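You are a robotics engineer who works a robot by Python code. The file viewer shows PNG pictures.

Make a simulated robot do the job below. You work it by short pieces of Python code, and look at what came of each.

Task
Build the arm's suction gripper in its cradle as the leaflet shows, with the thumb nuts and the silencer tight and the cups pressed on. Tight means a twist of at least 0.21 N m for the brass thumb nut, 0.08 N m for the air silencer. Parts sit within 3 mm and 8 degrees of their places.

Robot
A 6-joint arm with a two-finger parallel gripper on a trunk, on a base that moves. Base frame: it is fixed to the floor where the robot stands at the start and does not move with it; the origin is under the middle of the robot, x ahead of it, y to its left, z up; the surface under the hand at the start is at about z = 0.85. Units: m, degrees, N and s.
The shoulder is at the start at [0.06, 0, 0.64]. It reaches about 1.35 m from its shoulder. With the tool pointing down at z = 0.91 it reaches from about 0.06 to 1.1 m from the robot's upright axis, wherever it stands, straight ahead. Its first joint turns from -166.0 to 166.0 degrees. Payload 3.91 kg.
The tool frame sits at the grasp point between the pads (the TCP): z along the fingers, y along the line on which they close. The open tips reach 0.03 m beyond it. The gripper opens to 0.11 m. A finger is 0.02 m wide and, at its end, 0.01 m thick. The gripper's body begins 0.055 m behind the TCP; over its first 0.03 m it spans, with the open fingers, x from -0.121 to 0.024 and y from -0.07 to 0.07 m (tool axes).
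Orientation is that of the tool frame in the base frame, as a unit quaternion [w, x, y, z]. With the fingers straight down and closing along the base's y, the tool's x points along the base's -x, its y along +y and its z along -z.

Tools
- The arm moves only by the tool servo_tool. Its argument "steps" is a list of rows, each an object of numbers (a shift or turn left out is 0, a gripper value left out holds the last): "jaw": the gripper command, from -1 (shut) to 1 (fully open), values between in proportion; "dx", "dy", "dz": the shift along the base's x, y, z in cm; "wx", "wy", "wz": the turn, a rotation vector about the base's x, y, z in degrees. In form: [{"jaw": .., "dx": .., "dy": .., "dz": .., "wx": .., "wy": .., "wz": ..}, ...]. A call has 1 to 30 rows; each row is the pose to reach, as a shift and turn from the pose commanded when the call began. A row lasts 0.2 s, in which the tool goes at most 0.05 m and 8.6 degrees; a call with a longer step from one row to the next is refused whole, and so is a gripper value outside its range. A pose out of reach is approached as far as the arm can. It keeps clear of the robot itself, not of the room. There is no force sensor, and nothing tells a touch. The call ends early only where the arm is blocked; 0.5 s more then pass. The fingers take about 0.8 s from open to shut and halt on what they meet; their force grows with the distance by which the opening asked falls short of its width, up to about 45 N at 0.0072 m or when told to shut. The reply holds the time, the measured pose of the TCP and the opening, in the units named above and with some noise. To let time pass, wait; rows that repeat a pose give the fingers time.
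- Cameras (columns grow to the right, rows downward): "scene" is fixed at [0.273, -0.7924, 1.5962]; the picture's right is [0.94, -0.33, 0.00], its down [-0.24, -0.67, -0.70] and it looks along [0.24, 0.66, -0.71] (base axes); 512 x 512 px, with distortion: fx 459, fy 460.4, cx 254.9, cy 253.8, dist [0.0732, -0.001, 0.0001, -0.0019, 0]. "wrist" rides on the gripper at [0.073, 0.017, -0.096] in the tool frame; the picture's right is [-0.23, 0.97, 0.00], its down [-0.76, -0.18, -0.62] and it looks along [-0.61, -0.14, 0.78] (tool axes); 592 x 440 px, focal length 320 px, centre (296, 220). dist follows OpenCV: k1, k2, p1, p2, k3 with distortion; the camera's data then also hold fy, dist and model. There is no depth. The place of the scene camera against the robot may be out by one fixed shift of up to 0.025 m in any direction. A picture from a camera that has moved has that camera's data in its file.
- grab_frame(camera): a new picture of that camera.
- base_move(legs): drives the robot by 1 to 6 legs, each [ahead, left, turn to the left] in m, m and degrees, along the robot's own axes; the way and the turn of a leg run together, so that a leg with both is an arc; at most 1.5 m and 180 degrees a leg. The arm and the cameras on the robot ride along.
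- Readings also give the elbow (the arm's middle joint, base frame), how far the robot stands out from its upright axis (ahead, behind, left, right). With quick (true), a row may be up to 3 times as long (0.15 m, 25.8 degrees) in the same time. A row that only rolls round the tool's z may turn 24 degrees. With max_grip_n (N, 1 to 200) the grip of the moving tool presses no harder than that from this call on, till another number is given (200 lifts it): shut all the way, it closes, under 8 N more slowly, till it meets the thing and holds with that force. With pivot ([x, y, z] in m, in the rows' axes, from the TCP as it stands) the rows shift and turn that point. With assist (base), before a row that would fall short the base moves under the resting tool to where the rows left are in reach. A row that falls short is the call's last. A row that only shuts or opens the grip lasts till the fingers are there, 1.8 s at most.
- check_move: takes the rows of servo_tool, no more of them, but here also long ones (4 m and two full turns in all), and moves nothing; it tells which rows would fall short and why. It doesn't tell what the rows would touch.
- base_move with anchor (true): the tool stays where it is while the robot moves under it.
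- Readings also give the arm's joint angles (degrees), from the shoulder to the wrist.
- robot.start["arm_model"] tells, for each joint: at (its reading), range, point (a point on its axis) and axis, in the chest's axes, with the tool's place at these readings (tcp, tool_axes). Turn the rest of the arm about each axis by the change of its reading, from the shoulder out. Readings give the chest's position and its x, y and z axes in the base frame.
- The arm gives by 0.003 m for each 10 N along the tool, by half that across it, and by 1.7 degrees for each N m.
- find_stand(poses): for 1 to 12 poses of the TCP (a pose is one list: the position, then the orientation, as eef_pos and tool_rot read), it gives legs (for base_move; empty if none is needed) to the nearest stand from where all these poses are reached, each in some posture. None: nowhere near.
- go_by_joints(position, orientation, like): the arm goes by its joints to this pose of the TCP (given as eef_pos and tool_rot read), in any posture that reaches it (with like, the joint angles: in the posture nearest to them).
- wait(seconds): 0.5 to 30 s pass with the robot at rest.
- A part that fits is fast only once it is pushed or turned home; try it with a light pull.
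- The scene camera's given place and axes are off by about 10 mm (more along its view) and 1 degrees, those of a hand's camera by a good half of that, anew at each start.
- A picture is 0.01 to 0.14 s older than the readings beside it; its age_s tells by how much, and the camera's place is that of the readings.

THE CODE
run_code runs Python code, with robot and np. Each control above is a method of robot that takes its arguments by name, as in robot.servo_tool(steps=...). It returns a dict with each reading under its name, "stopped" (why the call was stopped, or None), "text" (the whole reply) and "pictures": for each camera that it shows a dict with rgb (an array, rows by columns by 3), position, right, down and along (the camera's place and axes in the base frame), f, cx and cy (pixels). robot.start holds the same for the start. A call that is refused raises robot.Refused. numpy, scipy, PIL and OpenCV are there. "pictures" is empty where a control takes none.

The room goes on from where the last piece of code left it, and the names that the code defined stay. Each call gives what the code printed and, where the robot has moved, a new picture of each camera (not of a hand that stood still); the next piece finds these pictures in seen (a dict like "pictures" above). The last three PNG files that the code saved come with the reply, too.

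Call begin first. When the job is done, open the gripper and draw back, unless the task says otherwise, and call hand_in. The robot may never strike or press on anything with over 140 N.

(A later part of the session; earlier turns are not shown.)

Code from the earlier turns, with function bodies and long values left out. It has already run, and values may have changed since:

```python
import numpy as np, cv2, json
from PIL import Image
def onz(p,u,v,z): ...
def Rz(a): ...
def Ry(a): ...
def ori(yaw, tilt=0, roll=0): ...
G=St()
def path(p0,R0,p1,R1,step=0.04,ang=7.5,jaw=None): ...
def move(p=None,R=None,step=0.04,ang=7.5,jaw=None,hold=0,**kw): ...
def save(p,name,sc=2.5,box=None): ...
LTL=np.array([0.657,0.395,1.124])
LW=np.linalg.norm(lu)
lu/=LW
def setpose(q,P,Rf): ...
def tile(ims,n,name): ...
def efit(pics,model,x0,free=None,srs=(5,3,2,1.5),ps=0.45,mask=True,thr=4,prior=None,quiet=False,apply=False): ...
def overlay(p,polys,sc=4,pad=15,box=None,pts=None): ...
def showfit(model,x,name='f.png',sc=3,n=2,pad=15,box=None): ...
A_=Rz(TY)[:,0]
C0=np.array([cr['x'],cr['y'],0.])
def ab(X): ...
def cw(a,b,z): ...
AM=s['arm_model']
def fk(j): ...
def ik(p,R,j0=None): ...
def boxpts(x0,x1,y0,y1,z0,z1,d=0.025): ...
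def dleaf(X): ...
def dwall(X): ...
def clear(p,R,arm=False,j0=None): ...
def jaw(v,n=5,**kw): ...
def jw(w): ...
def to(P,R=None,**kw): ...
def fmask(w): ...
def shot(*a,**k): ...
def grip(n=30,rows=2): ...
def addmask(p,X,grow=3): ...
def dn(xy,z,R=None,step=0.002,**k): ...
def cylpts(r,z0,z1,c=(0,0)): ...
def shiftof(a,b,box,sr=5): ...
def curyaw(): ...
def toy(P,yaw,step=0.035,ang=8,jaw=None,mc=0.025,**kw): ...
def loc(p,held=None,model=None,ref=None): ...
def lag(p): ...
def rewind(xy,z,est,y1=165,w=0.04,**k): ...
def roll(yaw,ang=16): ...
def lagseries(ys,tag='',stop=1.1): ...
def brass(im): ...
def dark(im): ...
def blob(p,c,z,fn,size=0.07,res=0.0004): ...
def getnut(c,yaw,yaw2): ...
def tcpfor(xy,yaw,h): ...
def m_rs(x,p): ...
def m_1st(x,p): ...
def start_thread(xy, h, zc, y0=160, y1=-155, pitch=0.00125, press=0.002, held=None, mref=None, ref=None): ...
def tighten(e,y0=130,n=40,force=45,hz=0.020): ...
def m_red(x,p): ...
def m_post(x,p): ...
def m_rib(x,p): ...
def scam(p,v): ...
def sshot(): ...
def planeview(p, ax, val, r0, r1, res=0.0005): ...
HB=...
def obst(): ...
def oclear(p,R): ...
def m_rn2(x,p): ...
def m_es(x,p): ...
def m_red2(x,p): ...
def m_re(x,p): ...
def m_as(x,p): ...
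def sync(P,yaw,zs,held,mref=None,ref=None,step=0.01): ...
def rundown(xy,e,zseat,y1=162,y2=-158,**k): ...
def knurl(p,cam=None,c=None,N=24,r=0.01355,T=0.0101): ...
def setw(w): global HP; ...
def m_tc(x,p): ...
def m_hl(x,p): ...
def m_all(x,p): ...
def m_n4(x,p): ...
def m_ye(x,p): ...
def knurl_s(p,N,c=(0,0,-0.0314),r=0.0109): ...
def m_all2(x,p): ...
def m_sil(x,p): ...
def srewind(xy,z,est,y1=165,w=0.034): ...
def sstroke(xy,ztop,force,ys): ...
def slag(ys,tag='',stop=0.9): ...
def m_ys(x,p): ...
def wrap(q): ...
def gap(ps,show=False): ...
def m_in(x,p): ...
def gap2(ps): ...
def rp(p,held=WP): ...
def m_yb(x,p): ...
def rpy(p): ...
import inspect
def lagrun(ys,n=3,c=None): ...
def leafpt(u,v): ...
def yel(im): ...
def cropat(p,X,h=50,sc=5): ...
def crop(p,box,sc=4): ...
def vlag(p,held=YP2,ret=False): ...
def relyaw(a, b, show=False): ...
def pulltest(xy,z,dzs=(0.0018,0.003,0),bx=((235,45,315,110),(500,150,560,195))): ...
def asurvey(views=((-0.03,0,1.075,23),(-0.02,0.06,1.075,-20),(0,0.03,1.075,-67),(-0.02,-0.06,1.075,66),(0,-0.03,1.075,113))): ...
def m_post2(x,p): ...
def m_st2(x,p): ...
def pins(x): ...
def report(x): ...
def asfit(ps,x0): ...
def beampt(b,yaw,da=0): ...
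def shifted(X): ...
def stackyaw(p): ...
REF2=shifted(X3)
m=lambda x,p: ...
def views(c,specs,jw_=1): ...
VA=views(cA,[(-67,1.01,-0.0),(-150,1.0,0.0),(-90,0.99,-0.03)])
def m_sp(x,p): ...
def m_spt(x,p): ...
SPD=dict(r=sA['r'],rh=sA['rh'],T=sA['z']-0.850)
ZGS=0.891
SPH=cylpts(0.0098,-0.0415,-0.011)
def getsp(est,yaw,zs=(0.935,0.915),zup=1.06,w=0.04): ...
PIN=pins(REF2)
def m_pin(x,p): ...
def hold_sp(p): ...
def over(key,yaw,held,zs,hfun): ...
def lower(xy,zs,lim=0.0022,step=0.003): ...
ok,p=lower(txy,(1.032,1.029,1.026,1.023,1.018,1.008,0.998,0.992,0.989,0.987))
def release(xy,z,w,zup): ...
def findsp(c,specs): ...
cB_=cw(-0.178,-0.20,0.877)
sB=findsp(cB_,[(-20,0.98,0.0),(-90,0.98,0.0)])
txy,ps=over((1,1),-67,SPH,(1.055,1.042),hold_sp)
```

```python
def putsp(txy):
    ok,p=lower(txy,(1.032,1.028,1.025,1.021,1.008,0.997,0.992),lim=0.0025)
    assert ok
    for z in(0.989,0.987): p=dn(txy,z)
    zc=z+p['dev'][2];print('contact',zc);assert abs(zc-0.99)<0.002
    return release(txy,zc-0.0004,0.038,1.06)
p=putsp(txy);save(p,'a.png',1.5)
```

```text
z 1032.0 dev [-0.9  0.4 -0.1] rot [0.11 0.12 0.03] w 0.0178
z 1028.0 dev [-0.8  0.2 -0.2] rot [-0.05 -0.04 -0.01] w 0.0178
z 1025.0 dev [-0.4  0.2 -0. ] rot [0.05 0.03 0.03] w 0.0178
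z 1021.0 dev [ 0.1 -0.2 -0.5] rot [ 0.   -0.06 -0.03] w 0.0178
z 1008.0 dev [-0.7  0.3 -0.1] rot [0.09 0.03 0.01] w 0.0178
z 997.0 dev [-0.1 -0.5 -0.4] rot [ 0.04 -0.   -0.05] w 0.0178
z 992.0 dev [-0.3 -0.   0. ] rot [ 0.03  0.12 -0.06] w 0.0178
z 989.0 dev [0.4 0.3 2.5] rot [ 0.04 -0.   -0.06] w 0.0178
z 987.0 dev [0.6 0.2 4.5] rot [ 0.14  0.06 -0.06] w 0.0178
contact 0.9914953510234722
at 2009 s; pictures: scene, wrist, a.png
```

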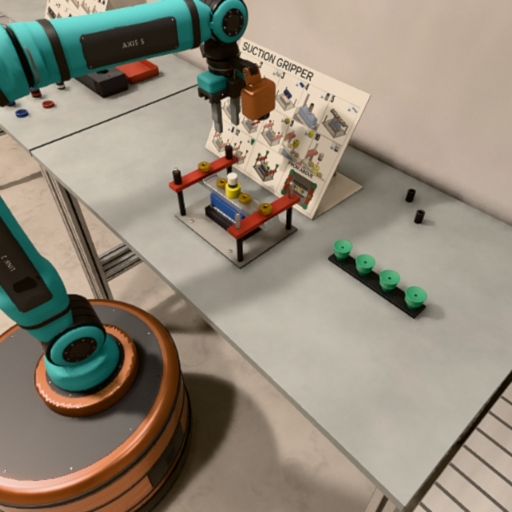

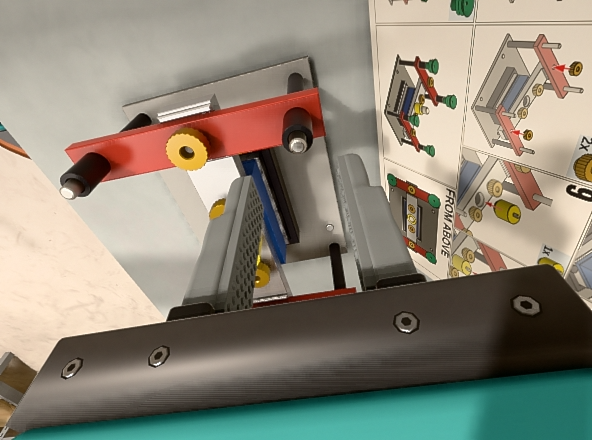

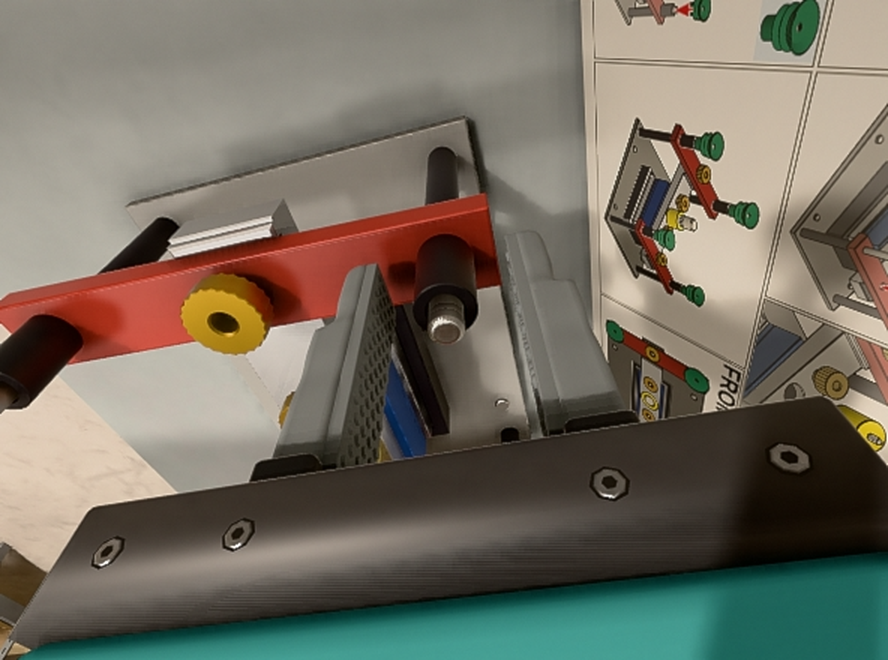

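```python
setw(0.06)
toy(cw(0.0,-0.10,1.07),-67,jaw=jw(0.06));toy(cw(0.02,-0.32,1.05),-67);toy(cw(0.22,-0.32,1.03),-30)
cD=cw(0.322,-0.297,0.877);cC=cw(0.375,-0.236,0.877)
setw(0.11);toy(cw(0.25,-0.31,1.0),23,jaw=1);v1=shot();save(v1,'a.png',2)
```

```text
at 2019 s; pictures: scene, wrist, a.png
```

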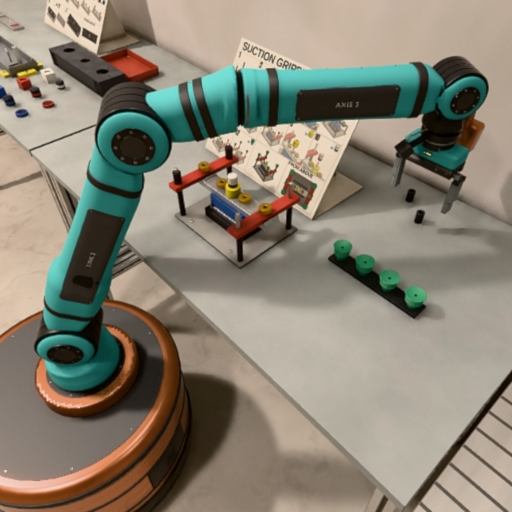

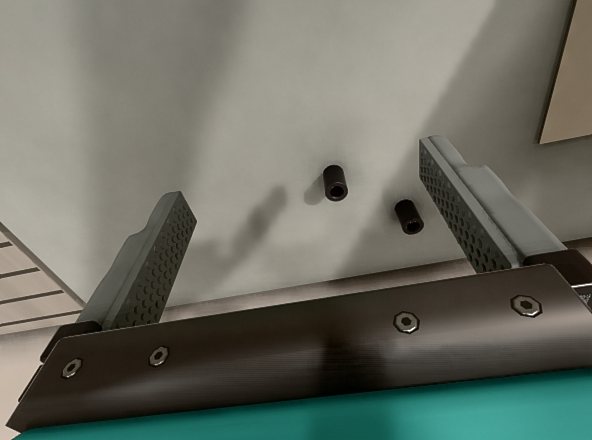

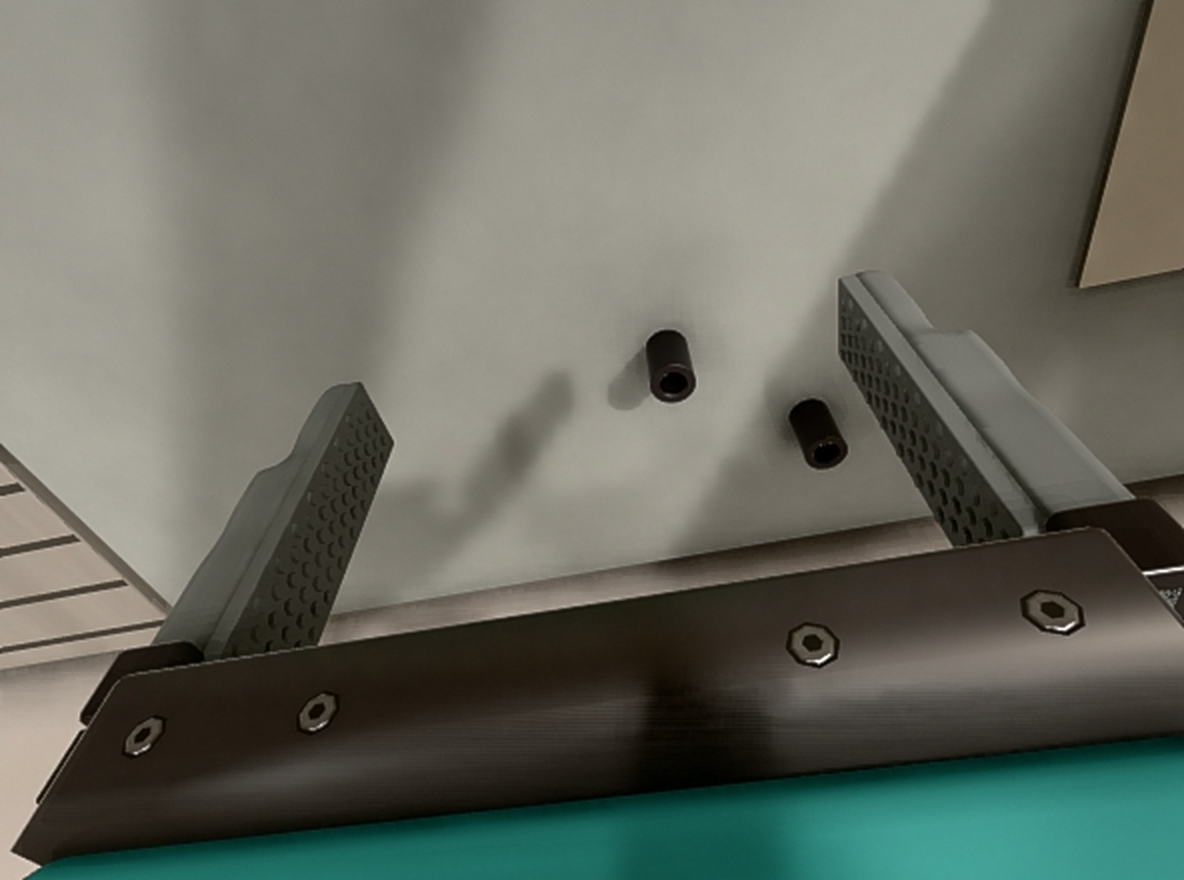

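```python
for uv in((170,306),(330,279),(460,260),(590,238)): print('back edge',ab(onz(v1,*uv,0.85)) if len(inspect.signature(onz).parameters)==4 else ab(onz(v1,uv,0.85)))
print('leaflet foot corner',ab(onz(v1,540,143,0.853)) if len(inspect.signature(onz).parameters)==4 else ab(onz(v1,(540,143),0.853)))
est={}
for k,c in(('D',cD),('C',cC)):
    b=blob(v1,c,0.864,dark);e=efit([v1],m_spt,dict(x=b[0],y=b[1],z=0.850+SPD['T'],r=SPD['r'],rh=SPD['rh']),free=['x','y'],srs=(6,4,2,1.5),ps=0);est[k]=e;print(k,ab([e['x'],e['y'],0]))
def armclear(P,R):
    j,e=ik(np.array(P),R);_,_,Q=fk(j);Q=np.array(Q)
    U=Q[1]+(Q[3]-Q[1])*np.linspace(0,1,40)[:,None];F=Q[3]+(Q[5]-Q[3])*np.linspace(0,1,40)[:,None];O=obst()
    au=(U-C0)@A_;te=np.hypot(np.maximum(0,-0.22-au),np.maximum(0,U[:,2]-0.85)).min()
    L=np.vstack([U,F]);return dict(elbow=Q[3].round(3),wrist=Q[5].round(3),table=round(te,3),stack=round(np.linalg.norm(L[:,None]-O[None],axis=2).min(),3),leaf=round(dleaf(L).min(),3),wall=round(dwall(L).min(),3))
setw(0.04)
for k,R in(('D',ori(-67)),('C',ori(-67)),('C',ori(-67,-15)),('C',ori(-67,-20))):
    P=[est[k]['x'],est[k]['y'],ZGS];print(k,armclear(P,R),clear(P,R,True)[:2],round(clear(P,R)[1],3))
```

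```text
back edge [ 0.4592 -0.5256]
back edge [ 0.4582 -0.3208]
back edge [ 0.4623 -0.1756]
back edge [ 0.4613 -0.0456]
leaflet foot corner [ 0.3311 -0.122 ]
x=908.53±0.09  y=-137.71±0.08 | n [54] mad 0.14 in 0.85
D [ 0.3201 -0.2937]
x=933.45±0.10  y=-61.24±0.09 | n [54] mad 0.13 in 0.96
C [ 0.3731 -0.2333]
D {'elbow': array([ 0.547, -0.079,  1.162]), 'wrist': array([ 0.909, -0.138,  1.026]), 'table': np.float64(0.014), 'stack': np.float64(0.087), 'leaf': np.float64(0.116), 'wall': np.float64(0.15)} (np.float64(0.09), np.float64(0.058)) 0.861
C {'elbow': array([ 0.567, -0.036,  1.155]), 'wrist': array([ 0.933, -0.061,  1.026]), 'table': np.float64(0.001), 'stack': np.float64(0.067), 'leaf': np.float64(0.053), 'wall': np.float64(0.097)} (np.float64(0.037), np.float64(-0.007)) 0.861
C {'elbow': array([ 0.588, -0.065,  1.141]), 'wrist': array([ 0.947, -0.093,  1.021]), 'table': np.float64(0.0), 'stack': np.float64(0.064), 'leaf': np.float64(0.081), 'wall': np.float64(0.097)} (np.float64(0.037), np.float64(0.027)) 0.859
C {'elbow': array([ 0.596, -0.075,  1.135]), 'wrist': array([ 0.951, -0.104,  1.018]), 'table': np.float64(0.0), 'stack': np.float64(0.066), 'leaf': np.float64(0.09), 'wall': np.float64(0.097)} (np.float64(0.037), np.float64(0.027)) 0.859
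at 2019 s; pictures: none, as the robot has not moved
```

```python
print(AM if len(str(AM))<2500 else list(AM))
print('dev',(v1['dev']*1e3).round(1),G.j);print(np.array(fk(G.j)[2]).round(3));print(G.last['text'][:900] if isinstance(G.last,dict) else G.last)
p=VA[2]
for uv in((160,45),(260,157),(370,283)): print('front edge',ab(onz(p,*uv,0.85)))
print(armclear(G.p,G.R));print('silencer pick',armclear([0.881,-0.332,0.884],ori(-67)))
s=sshot();save(s,'a.png',4,(0,100,256,400))
```

```text
{'at': [18.46, -4.78, 0.0, 87.24, 0.06, 97.44, -18.43], 'range': [[-164.0, 164.0], [-84.0, 118.0], [0.0, 0.0], [2.0, 147.0], [-164.0, 164.0], [-115.0, 115.0], [-172.0, 172.0]], 'point': [[-0.0012, 0.0003, -0.1493], [-0.0016, 0.0003, 0.0007], [-0.0161, 0.0051, 0.1779], [-0.0062, 0.0017, 0.5953], [0.1525, -0.0513, 0.6645], [0.5023, -0.1681, 0.7142], [0.5026, -0.1681, 0.6442]], 'axis': [[0.0025, -0.0005, -1.0], [0.3166, 0.9486, 0.0003], [0.0, 0.0, 0.0], [0.3166, 0.9486, 0.0003], [0.94, -0.3138, 0.1337], [0.3165, 0.9486, 0.0013], [0.0044, -0.0001, -1.0]], 'slides': [False, False, False, False, False, False, False], 'tcp': [0.5032, -0.1681, 0.5092], 'tool_axes': [[-1.0, 0.0003, -0.0044], [0.0003, 1.0, -0.0001], [0.0044, -0.0001, -1.0]]}
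dev [-0.6  0.4 -0.4] [12.8, 21.2, 0.0, 70.2, -0.1, 88.4, -35.6]
[[ 0.061 -0.001  0.49 ]
 [ 0.062 -0.001  0.64 ]
 [ 0.314 -0.058  1.175]
 [ 0.486 -0.097  1.217]
 [ 0.849 -0.179  1.207]
 [ 0.849 -0.179  1.137]]
time_s: 2018.6
eef_pos: [0.8498, -0.1796, 1.0005]
tool_rot: [-0.001, -0.197, 0.98, -0.001]
width: 0.1096
joint angles: [12.8, 21.2, 0.0, 70.2, -0.1, 88.4, -35.6]
elbow: [0.3119, -0.0574, 1.1761]
robot x, y, heading: [-0.0021, 0.0011, 0.0]
stands out: [0.977, 0.305, 0.305, 0.305]
chest position: [0.0634, -0.001, 0.6393]
chest axes: [[1.0, 0.0, -0.0047], [0.0, 1.0, 0.0008], [0.0047, -0.0008, 1.0]]
front edge [-0.2216  0.1384]
front edge [-0.2227  0.0357]
front edge [-0.2272 -0.161 ]
{'elbow': array([ 0.489, -0.098,  1.215]), 'wrist': array([ 0.851, -0.182,  1.135]), 'table': np.float64(0.047), 'stack': np.float64(0.128), 'leaf': np.float64(0.183), 'wall': np.float64(0.22)}
silencer pick {'elbow': array([ 0.54 , -0.194,  1.148]), 'wrist': array([ 0.881, -0.332,  1.019]), 'table': np.float64(0.028), 'stack': np.float64(0.061), 'leaf': np.float64(0.265), 'wall': np.float64(0.252)}
at 2019 s; pictures: a.png
```

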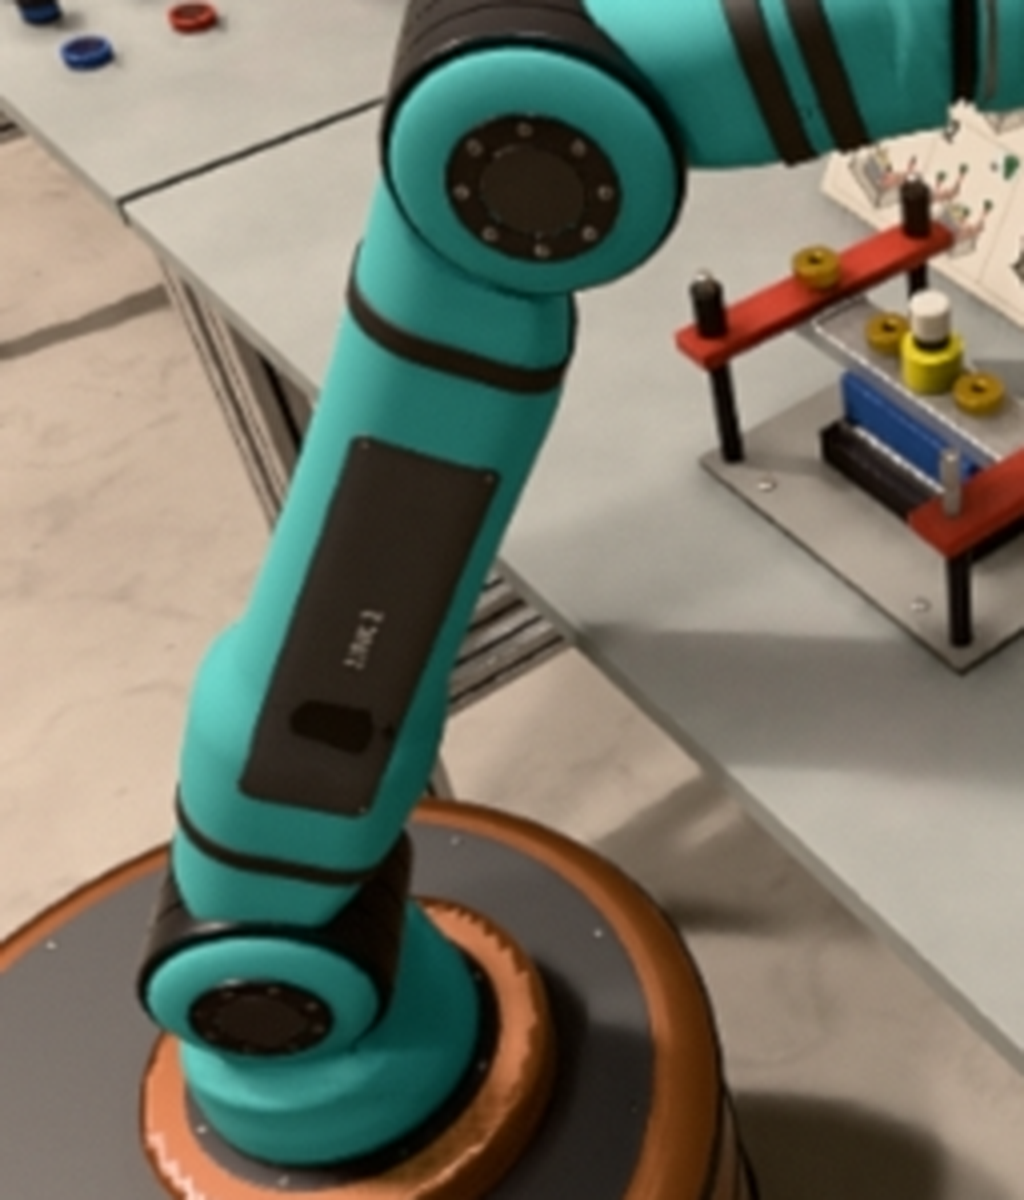

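```python
def armclear(P,R):
    j,e=ik(np.array(P),R);_,_,Q=fk(j);Q=np.array(Q)
    U=Q[1]+(Q[2]-Q[1])*np.linspace(0,1,40)[:,None];F=Q[2]+(Q[4]-Q[2])*np.linspace(0,1,40)[:,None];O=obst()
    au=(U-C0)@A_;te=np.hypot(np.maximum(0,-0.225-au),np.maximum(0,U[:,2]-0.85)).min()
    L=np.vstack([U,F]);return dict(elbow=Q[2].round(3),wrist=Q[4].round(3),table=round(te,3),stack=round(np.linalg.norm(L[:,None]-O[None],axis=2).min(),3),leaf=round(dleaf(L).min(),3),wall=round(dwall(L).min(),3))
print('now',armclear(G.p,G.R));print('silencer pick',armclear([0.881,-0.332,0.884],ori(-67)))
for k,R in(('D',ori(-67)),('D',ori(-67,-15)),('C',ori(-67)),('C',ori(-67,-15)),('C',ori(-67,-20)),('C',ori(-67,-10)),('C',ori(23,15)),('C',ori(23,30)),('C',ori(-67,-15,15)),('C',ori(-67,-15,-15))):
    P=[est[k]['x'],est[k]['y'],ZGS];print(k,R[:,2].round(2),armclear(P,R),clear(P,R,True)[:2],round(clear(P,R)[1],3))
print(ab(LTL+LW*lu),(LTL+LW*lu)[2])
```

```text
now {'elbow': array([ 0.317, -0.059,  1.174]), 'wrist': array([ 0.851, -0.182,  1.205]), 'table': np.float64(0.089), 'stack': np.float64(0.179), 'leaf': np.float64(0.199), 'wall': np.float64(0.22)}
silencer pick {'elbow': array([ 0.373, -0.126,  1.131]), 'wrist': array([ 0.881, -0.332,  1.089]), 'table': np.float64(0.07), 'stack': np.float64(0.141), 'leaf': np.float64(0.269), 'wall': np.float64(0.252)}
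D [ 0.  0. -1.] {'elbow': array([ 0.369, -0.05 ,  1.147]), 'wrist': array([ 0.909, -0.138,  1.096]), 'table': np.float64(0.063), 'stack': np.float64(0.139), 'leaf': np.float64(0.125), 'wall': np.float64(0.15)} (np.float64(0.09), np.float64(0.058)) 0.861
D [-0.1   0.24 -0.97] {'elbow': array([ 0.394, -0.072,  1.128]), 'wrist': array([ 0.929, -0.187,  1.089]), 'table': np.float64(0.052), 'stack': np.float64(0.136), 'leaf': np.float64(0.157), 'wall': np.float64(0.15)} (np.float64(0.09), np.float64(0.08)) 0.859
C [ 0.  0. -1.] {'elbow': array([ 0.387, -0.023,  1.137]), 'wrist': array([ 0.933, -0.061,  1.096]), 'table': np.float64(0.049), 'stack': np.float64(0.118), 'leaf': np.float64(0.06), 'wall': np.float64(0.097)} (np.float64(0.037), np.float64(-0.007)) 0.861
C [-0.1   0.24 -0.97] {'elbow': array([ 0.41 , -0.043,  1.12 ]), 'wrist': array([ 0.954, -0.11 ,  1.089]), 'table': np.float64(0.039), 'stack': np.float64(0.113), 'leaf': np.float64(0.095), 'wall': np.float64(0.097)} (np.float64(0.037), np.float64(0.027)) 0.859
C [-0.13  0.31 -0.94] {'elbow': array([ 0.418, -0.05 ,  1.114]), 'wrist': array([ 0.961, -0.126,  1.084]), 'table': np.float64(0.036), 'stack': np.float64(0.112), 'leaf': np.float64(0.105), 'wall': np.float64(0.097)} (np.float64(0.037), np.float64(0.027)) 0.859
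C [-0.07  0.16 -0.98] {'elbow': array([ 0.402, -0.037,  1.126]), 'wrist': array([ 0.947, -0.094,  1.093]), 'table': np.float64(0.043), 'stack': np.float64(0.114), 'leaf': np.float64(0.084), 'wall': np.float64(0.097)} (np.float64(0.037), np.float64(0.019)) 0.859
C [ 0.24  0.1  -0.97] {'elbow': array([ 0.343, -0.028,  1.163]), 'wrist': array([ 0.885, -0.082,  1.089]), 'table': np.float64(0.072), 'stack': np.float64(0.137), 'leaf': np.float64(0.08), 'wall': np.float64(0.15)} (np.float64(-0.012), np.float64(0.012)) 0.859
C [ 0.46  0.2  -0.87] {'elbow': array([ 0.306, -0.032,  1.181]), 'wrist': array([ 0.839, -0.101,  1.069]), 'table': np.float64(0.09), 'stack': np.float64(0.127), 'leaf': np.float64(0.096), 'wall': np.float64(0.199)} (np.float64(0.007), np.float64(0.027)) 0.859
C [ 0.14  0.33 -0.93] {'elbow': array([ 0.366, -0.047,  1.149]), 'wrist': array([ 0.905, -0.129,  1.082]), 'table': np.float64(0.064), 'stack': np.float64(0.132), 'leaf': np.float64(0.115), 'wall': np.float64(0.15)} (np.float64(0.05), np.float64(0.049)) 0.85
C [-0.34  0.13 -0.93] {'elbow': array([ 0.456, -0.037,  1.084]), 'wrist': array([ 1.002, -0.088,  1.082]), 'table': np.float64(0.012), 'stack': np.float64(0.086), 'leaf': np.float64(0.07), 'wall': np.float64(0.044)} (np.float64(-0.028), np.float64(-0.026)) 0.85
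[ 0.2973 -0.1199] 1.122
at 2019 s; pictures: none, as the robot has not moved
```

```python
for uv in((3,334),(40,329),(70,323)): print('wall foot',ab(onz(v1,*uv,0.0)))
print('stanchion',onz(VA[2],42,212,0.02),ab(onz(VA[2],42,212,0.02)))
def armclear(P,R):
    j,e=ik(np.array(P),R);_,_,Q=fk(j);Q=np.array(Q)
    r=(Q[4]-Q[1]);r[2]=0;r/=np.linalg.norm(r);u=r*np.sin(np.radians(j[1]))+np.array([0,0,np.cos(np.radians(j[1]))])
    U=Q[1]+u*np.linspace(0,0.5,40)[:,None];F=Q[2]+(Q[4]-Q[2])*np.linspace(0,1,40)[:,None];O=obst()
    au=(U-C0)@A_;te=np.hypot(np.maximum(0,-0.225-au),np.maximum(0,U[:,2]-0.85)).min()
    L=np.vstack([U,F]);return dict(table=round(te,3),stack=round(np.linalg.norm(L[:,None]-O[None],axis=2).min(),3),leaf=round(dleaf(L).min(),3),wall=round(dwall(L).min(),3),j=j.round(0)),U
r,U=armclear(G.p,G.R);print('now',r)
im=overlay(s,[(U,U*0+[0,0,1])],4,box=(0,100,256,400));Image.fromarray(im).save('a.png')
print('silencer',armclear([0.881,-0.332,0.884],ori(-67))[0])
HPB=np.vstack([boxpts(*b,d=0.02) for b in HB]+[boxpts(-.01,.01,-.035,.035,-.05,.0295,d=0.01)])
for k in'DC':
  for y,t in((-67,0),(23,20),(23,30),(23,40),(23,50),(45,30),(45,40),(65,30),(65,40),(85,30),(85,40),(-110,-15),(-130,-15)):
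    R=ori(y,t);P=np.array([est[k]['x'],est[k]['y'],0.886]);X=P+HPB@R.T
    r=armclear(P,R)[0];print(k,y,t,{a:float(b) for a,b in r.items() if a!='j'},'hand wall %.3f leaf %.3f low %.3f'%(dwall(X).min(),dleaf(X).min(),X[:,2].min()))
```

```text
wall foot [ 1.4425 -2.4302]
wall foot [ 1.4521 -2.1759]
wall foot [ 1.4428 -1.9627]
stanchion [-0.8827 -0.475   0.02  ] [-1.4589  0.1028]
now {'table': np.float64(0.107), 'stack': np.float64(0.196), 'leaf': np.float64(0.199), 'wall': np.float64(0.22), 'j': array([ 13.,  22.,   0.,  70.,   0.,  88., -36.])}
silencer {'table': np.float64(0.087), 'stack': np.float64(0.141), 'leaf': np.float64(0.269), 'wall': np.float64(0.252), 'j': array([22., 30.,  0., 69.,  0., 81., 45.])}
D -67 0 {'table': 0.081, 'stack': 0.137, 'leaf': 0.124, 'wall': 0.15} hand wall 0.090 leaf 0.099 low 0.857
D 23 20 {'table': 0.107, 'stack': 0.144, 'leaf': 0.152, 'wall': 0.22} hand wall 0.047 leaf 0.114 low 0.855
D 23 30 {'table': 0.117, 'stack': 0.14, 'leaf': 0.164, 'wall': 0.252} hand wall 0.060 leaf 0.114 low 0.855
D 23 40 {'table': 0.124, 'stack': 0.134, 'leaf': 0.172, 'wall': 0.282} hand wall 0.077 leaf 0.114 low 0.857
D 23 50 {'table': 0.129, 'stack': 0.126, 'leaf': 0.178, 'wall': 0.307} hand wall 0.095 leaf 0.114 low 0.859
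D 45 30 {'table': 0.108, 'stack': 0.148, 'leaf': 0.187, 'wall': 0.245} hand wall 0.060 leaf 0.129 low 0.855
D 45 40 {'table': 0.113, 'stack': 0.141, 'leaf': 0.202, 'wall': 0.272} hand wall 0.075 leaf 0.137 low 0.857
D 65 30 {'table': 0.097, 'stack': 0.143, 'leaf': 0.197, 'wall': 0.226} hand wall 0.064 leaf 0.132 low 0.855
D 65 40 {'table': 0.099, 'stack': 0.138, 'leaf': 0.215, 'wall': 0.248} hand wall 0.079 leaf 0.140 low 0.857
D 85 30 {'table': 0.083, 'stack': 0.134, 'leaf': 0.196, 'wall': 0.198} hand wall 0.079 leaf 0.122 low 0.855
D 85 40 {'table': 0.081, 'stack': 0.127, 'leaf': 0.213, 'wall': 0.212} hand wall 0.088 leaf 0.128 low 0.857
D -110 -15 {'table': 0.089, 'stack': 0.145, 'leaf': 0.164, 'wall': 0.186} hand wall 0.071 leaf 0.123 low 0.855
D -130 -15 {'table': 0.095, 'stack': 0.146, 'leaf': 0.16, 'wall': 0.197} hand wall 0.066 leaf 0.119 low 0.855
C -67 0 {'table': 0.069, 'stack': 0.131, 'leaf': 0.059, 'wall': 0.097} hand wall 0.037 leaf 0.056 low 0.857
C 23 20 {'table': 0.097, 'stack': 0.132, 'leaf': 0.084, 'wall': 0.167} hand wall -0.006 leaf 0.053 low 0.855
C 23 30 {'table': 0.108, 'stack': 0.123, 'leaf': 0.094, 'wall': 0.199} hand wall 0.007 leaf 0.053 low 0.855
C 23 40 {'table': 0.116, 'stack': 0.11, 'leaf': 0.102, 'wall': 0.229} hand wall 0.024 leaf 0.053 low 0.857
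C 23 50 {'table': 0.122, 'stack': 0.093, 'leaf': 0.106, 'wall': 0.254} hand wall 0.042 leaf 0.054 low 0.859
C 45 30 {'table': 0.1, 'stack': 0.128, 'leaf': 0.12, 'wall': 0.192} hand wall 0.007 leaf 0.079 low 0.855
C 45 40 {'table': 0.106, 'stack': 0.121, 'leaf': 0.135, 'wall': 0.219} hand wall 0.022 leaf 0.087 low 0.857
C 65 30 {'table': 0.088, 'stack': 0.129, 'leaf': 0.133, 'wall': 0.173} hand wall 0.011 leaf 0.099 low 0.855
C 65 40 {'table': 0.091, 'stack': 0.127, 'leaf': 0.152, 'wall': 0.195} hand wall 0.026 leaf 0.110 low 0.857
C 85 30 {'table': 0.073, 'stack': 0.123, 'leaf': 0.135, 'wall': 0.145} hand wall 0.026 leaf 0.106 low 0.855
C 85 40 {'table': 0.072, 'stack': 0.121, 'leaf': 0.153, 'wall': 0.159} hand wall 0.035 leaf 0.112 low 0.857
C -110 -15 {'table': 0.078, 'stack': 0.13, 'leaf': 0.1, 'wall': 0.133} hand wall 0.018 leaf 0.079 low 0.855
C -130 -15 {'table': 0.085, 'stack': 0.133, 'leaf': 0.094, 'wall': 0.144} hand wall 0.013 leaf 0.076 low 0.855
at 2019 s; pictures: a.png
```

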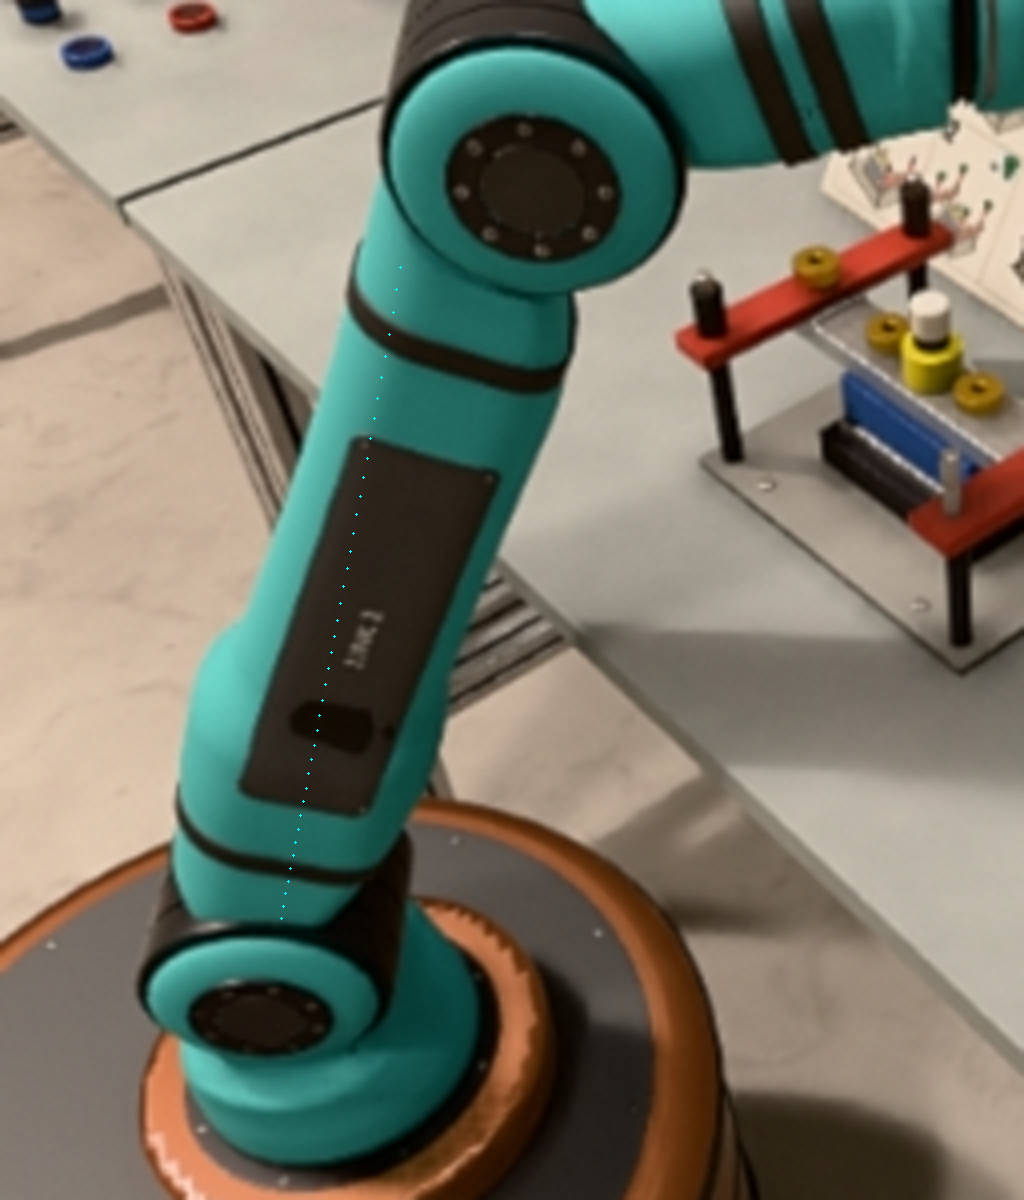

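```python
def dwall(X): return 1.3-(X-C0)@A_
def armclear(P,R,j0=None):
    j,e=ik(np.array(P),R,j0);_,_,Q=fk(j);Q=np.array(Q)
    U=Q[1]+(Q[2]-Q[1])*np.linspace(0,1,40)[:,None];F=Q[2]+(Q[4]-Q[2])*np.linspace(0,1,40)[:,None];O=obst()
    au=(U-C0)@A_;te=np.hypot(np.maximum(0,-0.225-au),np.maximum(0,U[:,2]-0.85)).min()
    L=np.vstack([U,F]);X=np.array(P)+HPB@R.T
    return dict(table=float(round(te,3)),stack=float(round(np.linalg.norm(L[:,None]-O[None],axis=2).min(),3)),leaf=float(round(dleaf(L).min(),3)),hleaf=float(round(dleaf(X).min(),3)),low=float(round(X[:,2].min(),4)),hand=float(oclear(P,R).min())),j
def safe(P,R=None,**kw):
    R=G.R if R is None else R;j=None
    for a,b,_ in path(G.p,G.R,np.array(P)-G.off,R,0.03,8):
        r,j=armclear(a,b,j);assert r['table']>0.076 and r['stack']>0.085 and r['leaf']>0.09 and r['hleaf']>0.03 and r['low']>0.852 and r['hand']>10 and abs(j[6])<171,(a,r,j)
    return move(np.array(P)-G.off,R,**kw)
RT=ori(42,35);DG=0.0185
def tgrip(e,R=RT,z=0.8705): return np.array([e['x'],e['y'],z])-DG*R[:,2]
for k in'DC': print(k,armclear(tgrip(est[k]),RT))
safe(cw(0.30,-0.28,1.02),ori(42,0));v2=shot()
safe(tgrip(est['D'])+[0,0,0.07],RT,jaw=jw(0.045));v3=shot()
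for k in'DC':
    est[k]=efit([v1,v2,v3] if k=='D' else [v1,v2],m_spt,est[k],free=['x','y'],srs=(6,4,2,1.5));print(k,ab([est[k]['x'],est[k]['y'],0]))
    showfit(m_spt,est[k],name='f%s.png'%k,sc=5,n=3)
```

```text
D ({'table': 0.099, 'stack': 0.145, 'leaf': 0.199, 'hleaf': 0.133, 'low': 0.8558, 'hand': 180.2}, array([ 16.5323,  20.2081,   0.    ,  87.7758,  35.5407,  57.3693, -74.2846]))
C ({'table': 0.09, 'stack': 0.125, 'leaf': 0.132, 'hleaf': 0.081, 'low': 0.8558, 'hand': 160.9}, array([ 10.6845,  20.806 ,   0.    ,  86.894 ,  34.1276,  54.4203, -68.5708]))
Traceback (most recent call last):
  File "code162", line 16, in <module>
    safe(cw(0.30,-0.28,1.02),ori(42,0));v2=shot()
    ~~~~^^^^^^^^^^^^^^^^^^^^^^^^^^^^^^^
  File "code162", line 11, in safe
    r,j=armclear(a,b,j);assert r['table']>0.076 and r['stack']>0.085 and r['leaf']>0.09 and r['hleaf']>0.03 and r['low']>0.852 and r['hand']>10 and abs(j[6])<171,(a,r,j)
                               ^^^^^^^^^^^^^^^^^^^^^^^^^^^^^^^^^^^^^^^^^^^^^^^^^^^^^^^^^^^^^^^^^^^^^^^^^^^^^^^^^^^^^^^^^^^^^^^^^^^^^^^^^^^^^^^^^^^^^^^^^^^^^^^^^^
AssertionError: (array([ 0.8853, -0.1345,  1.0199]), {'table': 0.073, 'stack': 0.155, 'leaf': 0.163, 'hleaf': 0.097, 'low': 0.9904, 'hand': 234.5}, array([  9.2331,  24.5007,   0.    ,  63.3665,   0.0068,  92.0017, -51.2277]))
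at 2019 s; pictures: none, as the robot has not moved
```

```python
safe(cw(0.27,-0.29,1.02),ori(42,12));v2=shot()
safe(tgrip(est['D'])+[0,0,0.07],RT,jaw=jw(0.045));v3=shot()
for k in'DC':
    est[k]=efit([v1,v2,v3] if k=='D' else [v1,v2],m_spt,est[k],free=['x','y'],srs=(6,4,2,1.5));print(k,ab([est[k]['x'],est[k]['y'],0]))
    showfit(m_spt,est[k],name='f%s.png'%k,sc=5,n=3)
```

```text
x=908.70±0.30  y=-137.63±0.27 | n [54, 54, 54] mad 0.14 in 0.86
   shifts [[-0.02, 0.0, 0.31], [-0.38, 0.42, 0.29], [0.39, -0.43, 0.33]]
D [ 0.3203 -0.2937]
x=933.79±0.39  y=-61.38±0.37 | n [54, 54] mad 0.14 in 0.93
   shifts [[0.18, -0.26, 0.22], [-0.18, 0.26, 0.38]]
C [ 0.3734 -0.2336]
at 2024 s; pictures: scene, wrist, fD.png, fC.png
```

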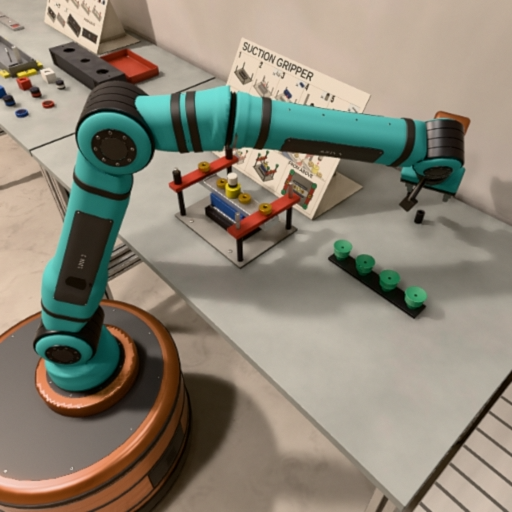

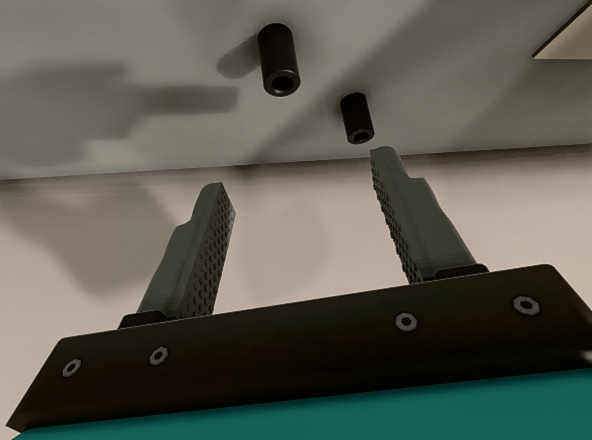

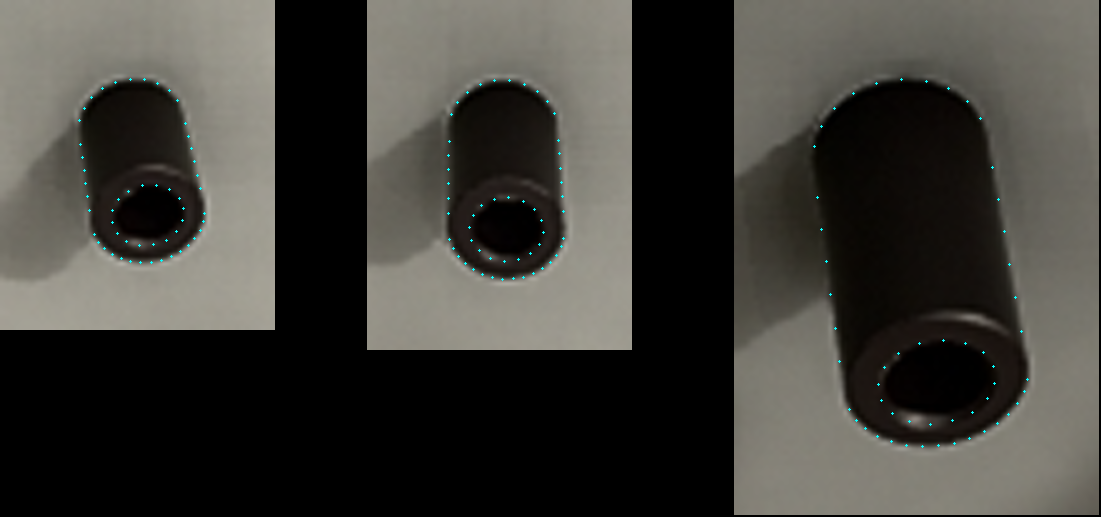

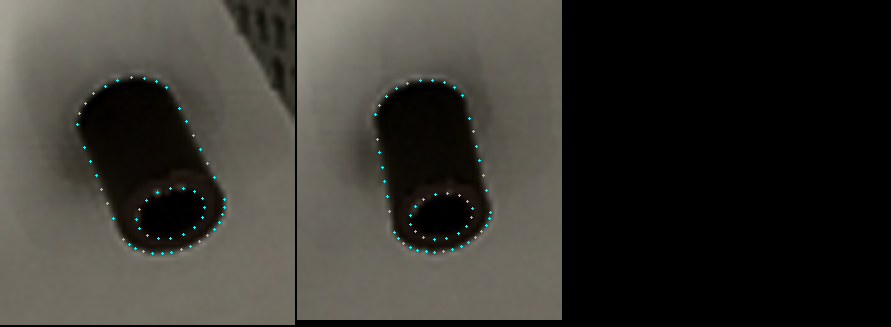

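```python
def wfit(p,x0,free=('x','y')):   # upright spacer seen in a picture, in the world frame of that picture
    q=dict(p);q['mask']=fmask(p['w']);return efit([q],m_sp,dict(x0,T=SPD['T']),free=list(free),ps=0,srs=(3,2,1.5),thr=3,quiet=True)
def gettilt(e,R):
    P=tgrip(e,R);ps=[]
    for dz in(0.04,0.02):
        safe(P+[0,0,dz],R,step=0.012,jaw=jw(0.042));ps.append(shot());print('w',G.w,'dev',(ps[-1]['dev']*1e3).round(1))
    e2=efit(ps,m_spt,e,free=['x','y'],srs=(4,3,2,1.5));assert np.hypot(e2['x']-e['x'],e2['y']-e['y'])<0.003
    P=tgrip(e2,R);safe(P,R,step=0.006);p0=shot(learn=0,wait=0.6);print('dev',(p0['dev']*1e3).round(1))
    f0=wfit(p0,e2);print('before grip',((np.array([f0['x'],f0['y'],0.850])-p0['P'])@Rz(42)*1e3).round(2))
    w_=grip(15,3);print('width',w_);assert 0.015<w_<0.022
    p1=shot(learn=0,wait=0.5);f1=wfit(p1,e2);rel=np.array([f1['x'],f1['y'],0.850])-p1['P'];print('gripped',(rel@Rz(42)*1e3).round(2),'dev',(p1['dev']*1e3).round(1))
    safe(P+[0,0,0.03],R,step=0.01);p2=shot(learn=0);print('in-hand shift',shiftof(p1,p2,(283,185,312,215)))
    B=p2['P']+rel;im=overlay(p2,m_sp(dict(x=B[0],y=B[1],z=B[2]+SPD['T'],**SPD),p2),6)
    tile([overlay(p0,m_spt(f0,p0),6),overlay(p1,m_spt(f1,p1),6),im],3,'f.png')
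    return rel@Rz(42),np.array([e2['x'],e2['y'],0.85])@Rz(42)-P@Rz(42)
relD,nomD=gettilt(est['D'],RT);print(relD*1e3,nomD*1e3)
```

```text
w 0.0438 dev [-0.4  0.  -0.6]
w 0.0438 dev [0.5 0.5 0.9]
x=908.26±0.36  y=-138.17±0.34 | n [54, 53] mad 0.18 in 0.94
   shifts [[-0.21, 0.09, 0.1], [0.21, -0.09, -0.3]]
dev [-0.3  0.5 -0.4]
before grip [ 10.73  -0.17 -35.51]
width 0.0173
gripped [ 11.2    0.03 -35.6 ] dev [-0.5  0.3 -0.1]
in-hand shift (np.float32(0.15), np.float32(0.02), 0.97)
[ 11.1987   0.0253 -35.6047] [ 10.6112   0.     -35.6543]
at 2037 s; pictures: scene, wrist, f.png
```

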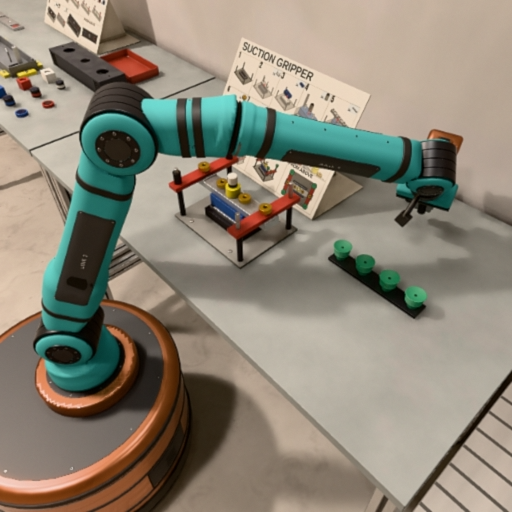

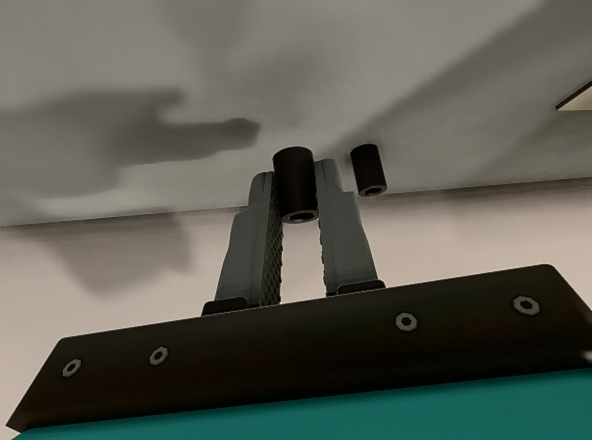

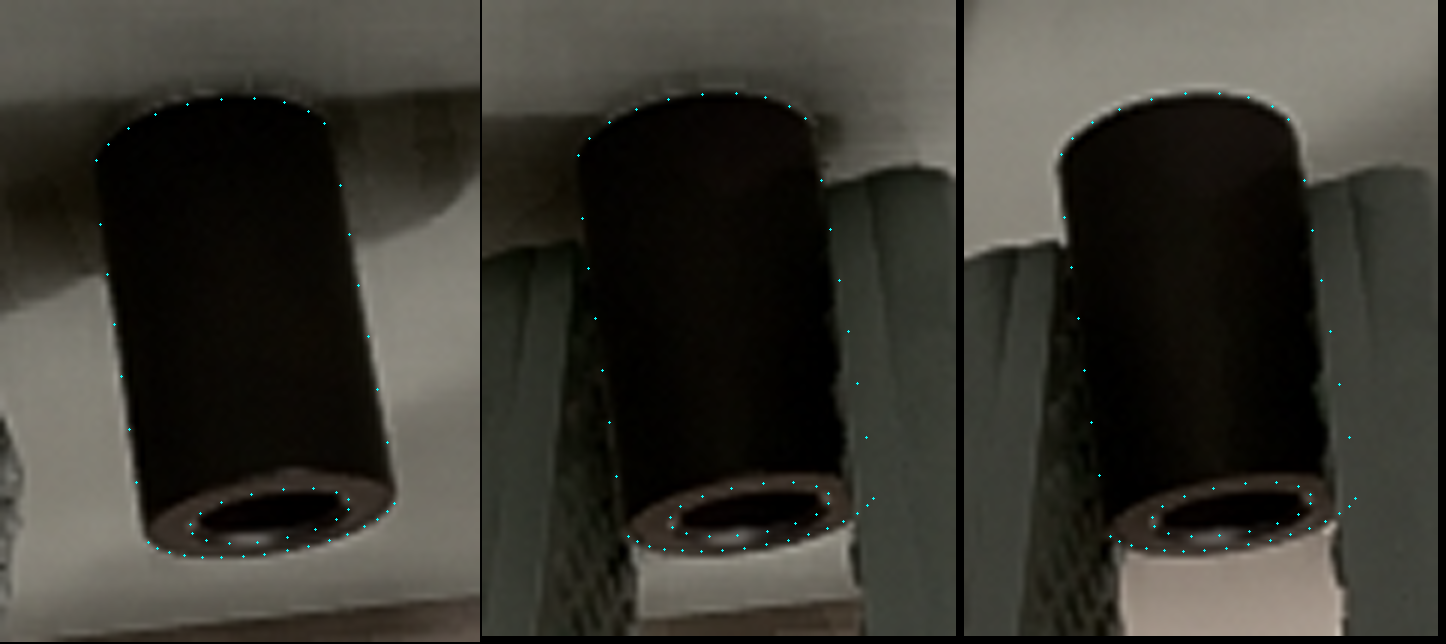

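```python
def dwall(X): return 0.465-(X-C0)@A_
def safe(P,R=None,**kw):
    R=G.R if R is None else R;j=None
    for a,b,_ in path(G.p,G.R,np.array(P)-G.off,R,0.03,8):
        r,j=armclear(a,b,j);wl=dwall(a+HPB@b.T).min()
        assert r['table']>0.076 and r['stack']>0.085 and r['leaf']>0.09 and r['hleaf']>0.03 and r['low']>0.852 and r['hand']>10 and abs(j[6])<171 and wl>0.015,(a,r,j,wl)
    return move(np.array(P)-G.off,R,**kw)
def tcpt(key,rel,yaw,zb): return np.array([*PIN[key],zb])-Rz(yaw)@rel
for key in((1,-1),(-1,-1)):
  for y in(42,65,80,95,113):
    print(key,y,armclear(tcpt(key,relD,y,0.949),ori(y,35)))
```

```text
(1, -1) 42 ({'table': 0.179, 'stack': 0.17, 'leaf': 0.314, 'hleaf': 0.094, 'low': 0.9547, 'hand': 16.5}, array([ 18.0623, -11.134 ,   0.    , 114.0246,  34.1291,  62.397 , -72.3136]))
(1, -1) 65 ({'table': 0.179, 'stack': 0.179, 'leaf': 0.299, 'hleaf': 0.085, 'low': 0.9547, 'hand': 49.7}, array([ 19.8387,  -6.3499,   0.    , 109.621 ,  36.0623,  76.1179, -93.6085]))
(1, -1) 80 ({'table': 0.175, 'stack': 0.184, 'leaf': 0.284, 'hleaf': 0.082, 'low': 0.9547, 'hand': 51.0}, array([  19.6966,   -3.1111,    0.    ,  106.3917,   34.6265,   84.4978, -105.5648]))
(1, -1) 95 ({'table': 0.166, 'stack': 0.188, 'leaf': 0.266, 'hleaf': 0.08, 'low': 0.9547, 'hand': 58.4}, array([  18.7291,   -0.0281,    0.    ,  103.1313,   31.7123,   92.1372, -116.8954]))
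(1, -1) 113 ({'table': 0.156, 'stack': 0.19, 'leaf': 0.238, 'hleaf': 0.078, 'low': 0.9547, 'hand': 59.3}, array([  16.7258,    3.2427,    0.    ,   99.4746,   26.631 ,  100.1007, -130.3819]))
(-1, -1) 42 ({'table': 0.179, 'stack': 0.206, 'leaf': 0.444, 'hleaf': 0.223, 'low': 0.9547, 'hand': 55.8}, array([ 33.1764, -21.538 ,   0.    , 122.1232,  35.5331,  72.7676, -84.0242]))
(-1, -1) 65 ({'table': 0.179, 'stack': 0.206, 'leaf': 0.426, 'hleaf': 0.215, 'low': 0.9547, 'hand': 55.9}, array([  33.5776,  -16.2813,    0.    ,  118.2852,   34.7508,   84.9355, -103.9352]))
(-1, -1) 80 ({'table': 0.179, 'stack': 0.205, 'leaf': 0.409, 'hleaf': 0.212, 'low': 0.9547, 'hand': 56.1}, array([  32.4048,  -13.0331,    0.    ,  115.6576,   32.0838,   91.8702, -115.548 ]))
(-1, -1) 95 ({'table': 0.179, 'stack': 0.201, 'leaf': 0.387, 'hleaf': 0.211, 'low': 0.9547, 'hand': 56.6}, array([  30.4222,  -10.125 ,    0.    ,  113.1364,   28.1941,   97.9169, -126.7524]))
(-1, -1) 113 ({'table': 0.179, 'stack': 0.194, 'leaf': 0.356, 'hleaf': 0.208, 'low': 0.9547, 'hand': 57.3}, array([  27.2776,   -7.2402,    0.    ,  110.4763,   22.2143,  103.8896, -140.1701]))
at 2037 s; pictures: none, as the robot has not moved
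```

```python
def heldpts(rel,tilt):   # spacer points in the tool-riding frame used by addmask
    X=cylpts(0.0098,-0.001,SPD['T']+0.001)+rel;return X@Ry(-tilt)
def overT(key,rel,yaw,tilt,zbs=(1.02,1.005,0.995)):
    R=ori(yaw,tilt);P=PIN[key];ps=[];ds=[]
    for zb in zbs:
        safe(tcpt(key,rel,yaw,zb),R,step=0.012);p=shot(learn=0);addmask(p,heldpts(rel,tilt),2)
        Pv=loc(p,None,m_st2,REF2);ds.append(Pv-p['cp']);ps.append(p)
        q=setpose(dict(p),Pv,p['Rf']);e=efit([q],m_pin,dict(x=P[0],y=P[1]),ps=0,srs=(3,2,1.5),thr=3,quiet=True,prior={'x':0.001,'y':0.001});p['pin']=np.array([e['x'],e['y']]);p['q']=q
        print('  vis-cmd',((ds[-1]-G.off)*1e3).round(2),'dev',(p['dev']*1e3).round(1),'pin local',((p['pin']-P)*1e3).round(2))
    d=np.mean(ds,0)-G.off;G.off=G.off+np.clip(d,-0.002,0.002)*[0.8,0.8,0.5];print('off',(G.off*1e3).round(2))
    ims=[]
    for p in ps:
        B=p['q']['P']+Rz(yaw)@rel;ims.append(overlay(p['q'],m_pin(dict(x=p['pin'][0],y=p['pin'][1]),p['q'])+m_sp(dict(x=B[0],y=B[1],z=B[2]+SPD['T'],**SPD),p['q']),4,box=(240,20,350,230)))
    tile(ims,3,'a.png');return ps
relD=(relD+[0.0107,-0.0001,-0.0356])/2
safe(cw(0.25,-0.30,1.0),RT,step=0.025);safe(cw(0.12,-0.25,1.075),ori(80,35),step=0.03,ang=6)
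safe(tcpt((1,-1),relD,80,1.04),ori(80,35),step=0.03)
ps=overT((1,-1),relD,80,35)
```

```text
vis-cmd [-0.02 -0.93  1.14] dev [-0.4  0.1  1.2] pin local [-0.06 -0.1 ]
  vis-cmd [ 0.2  -0.77  1.1 ] dev [0.3 0.7 1. ] pin local [-0.06 -0.09]
  vis-cmd [ 0.58 -0.27  0.48] dev [0.4 1.2 1.1] pin local [-0.1  -0.01]
off [-0.47  0.79  0.57]
at 2047 s; pictures: scene, wrist, a.png
```

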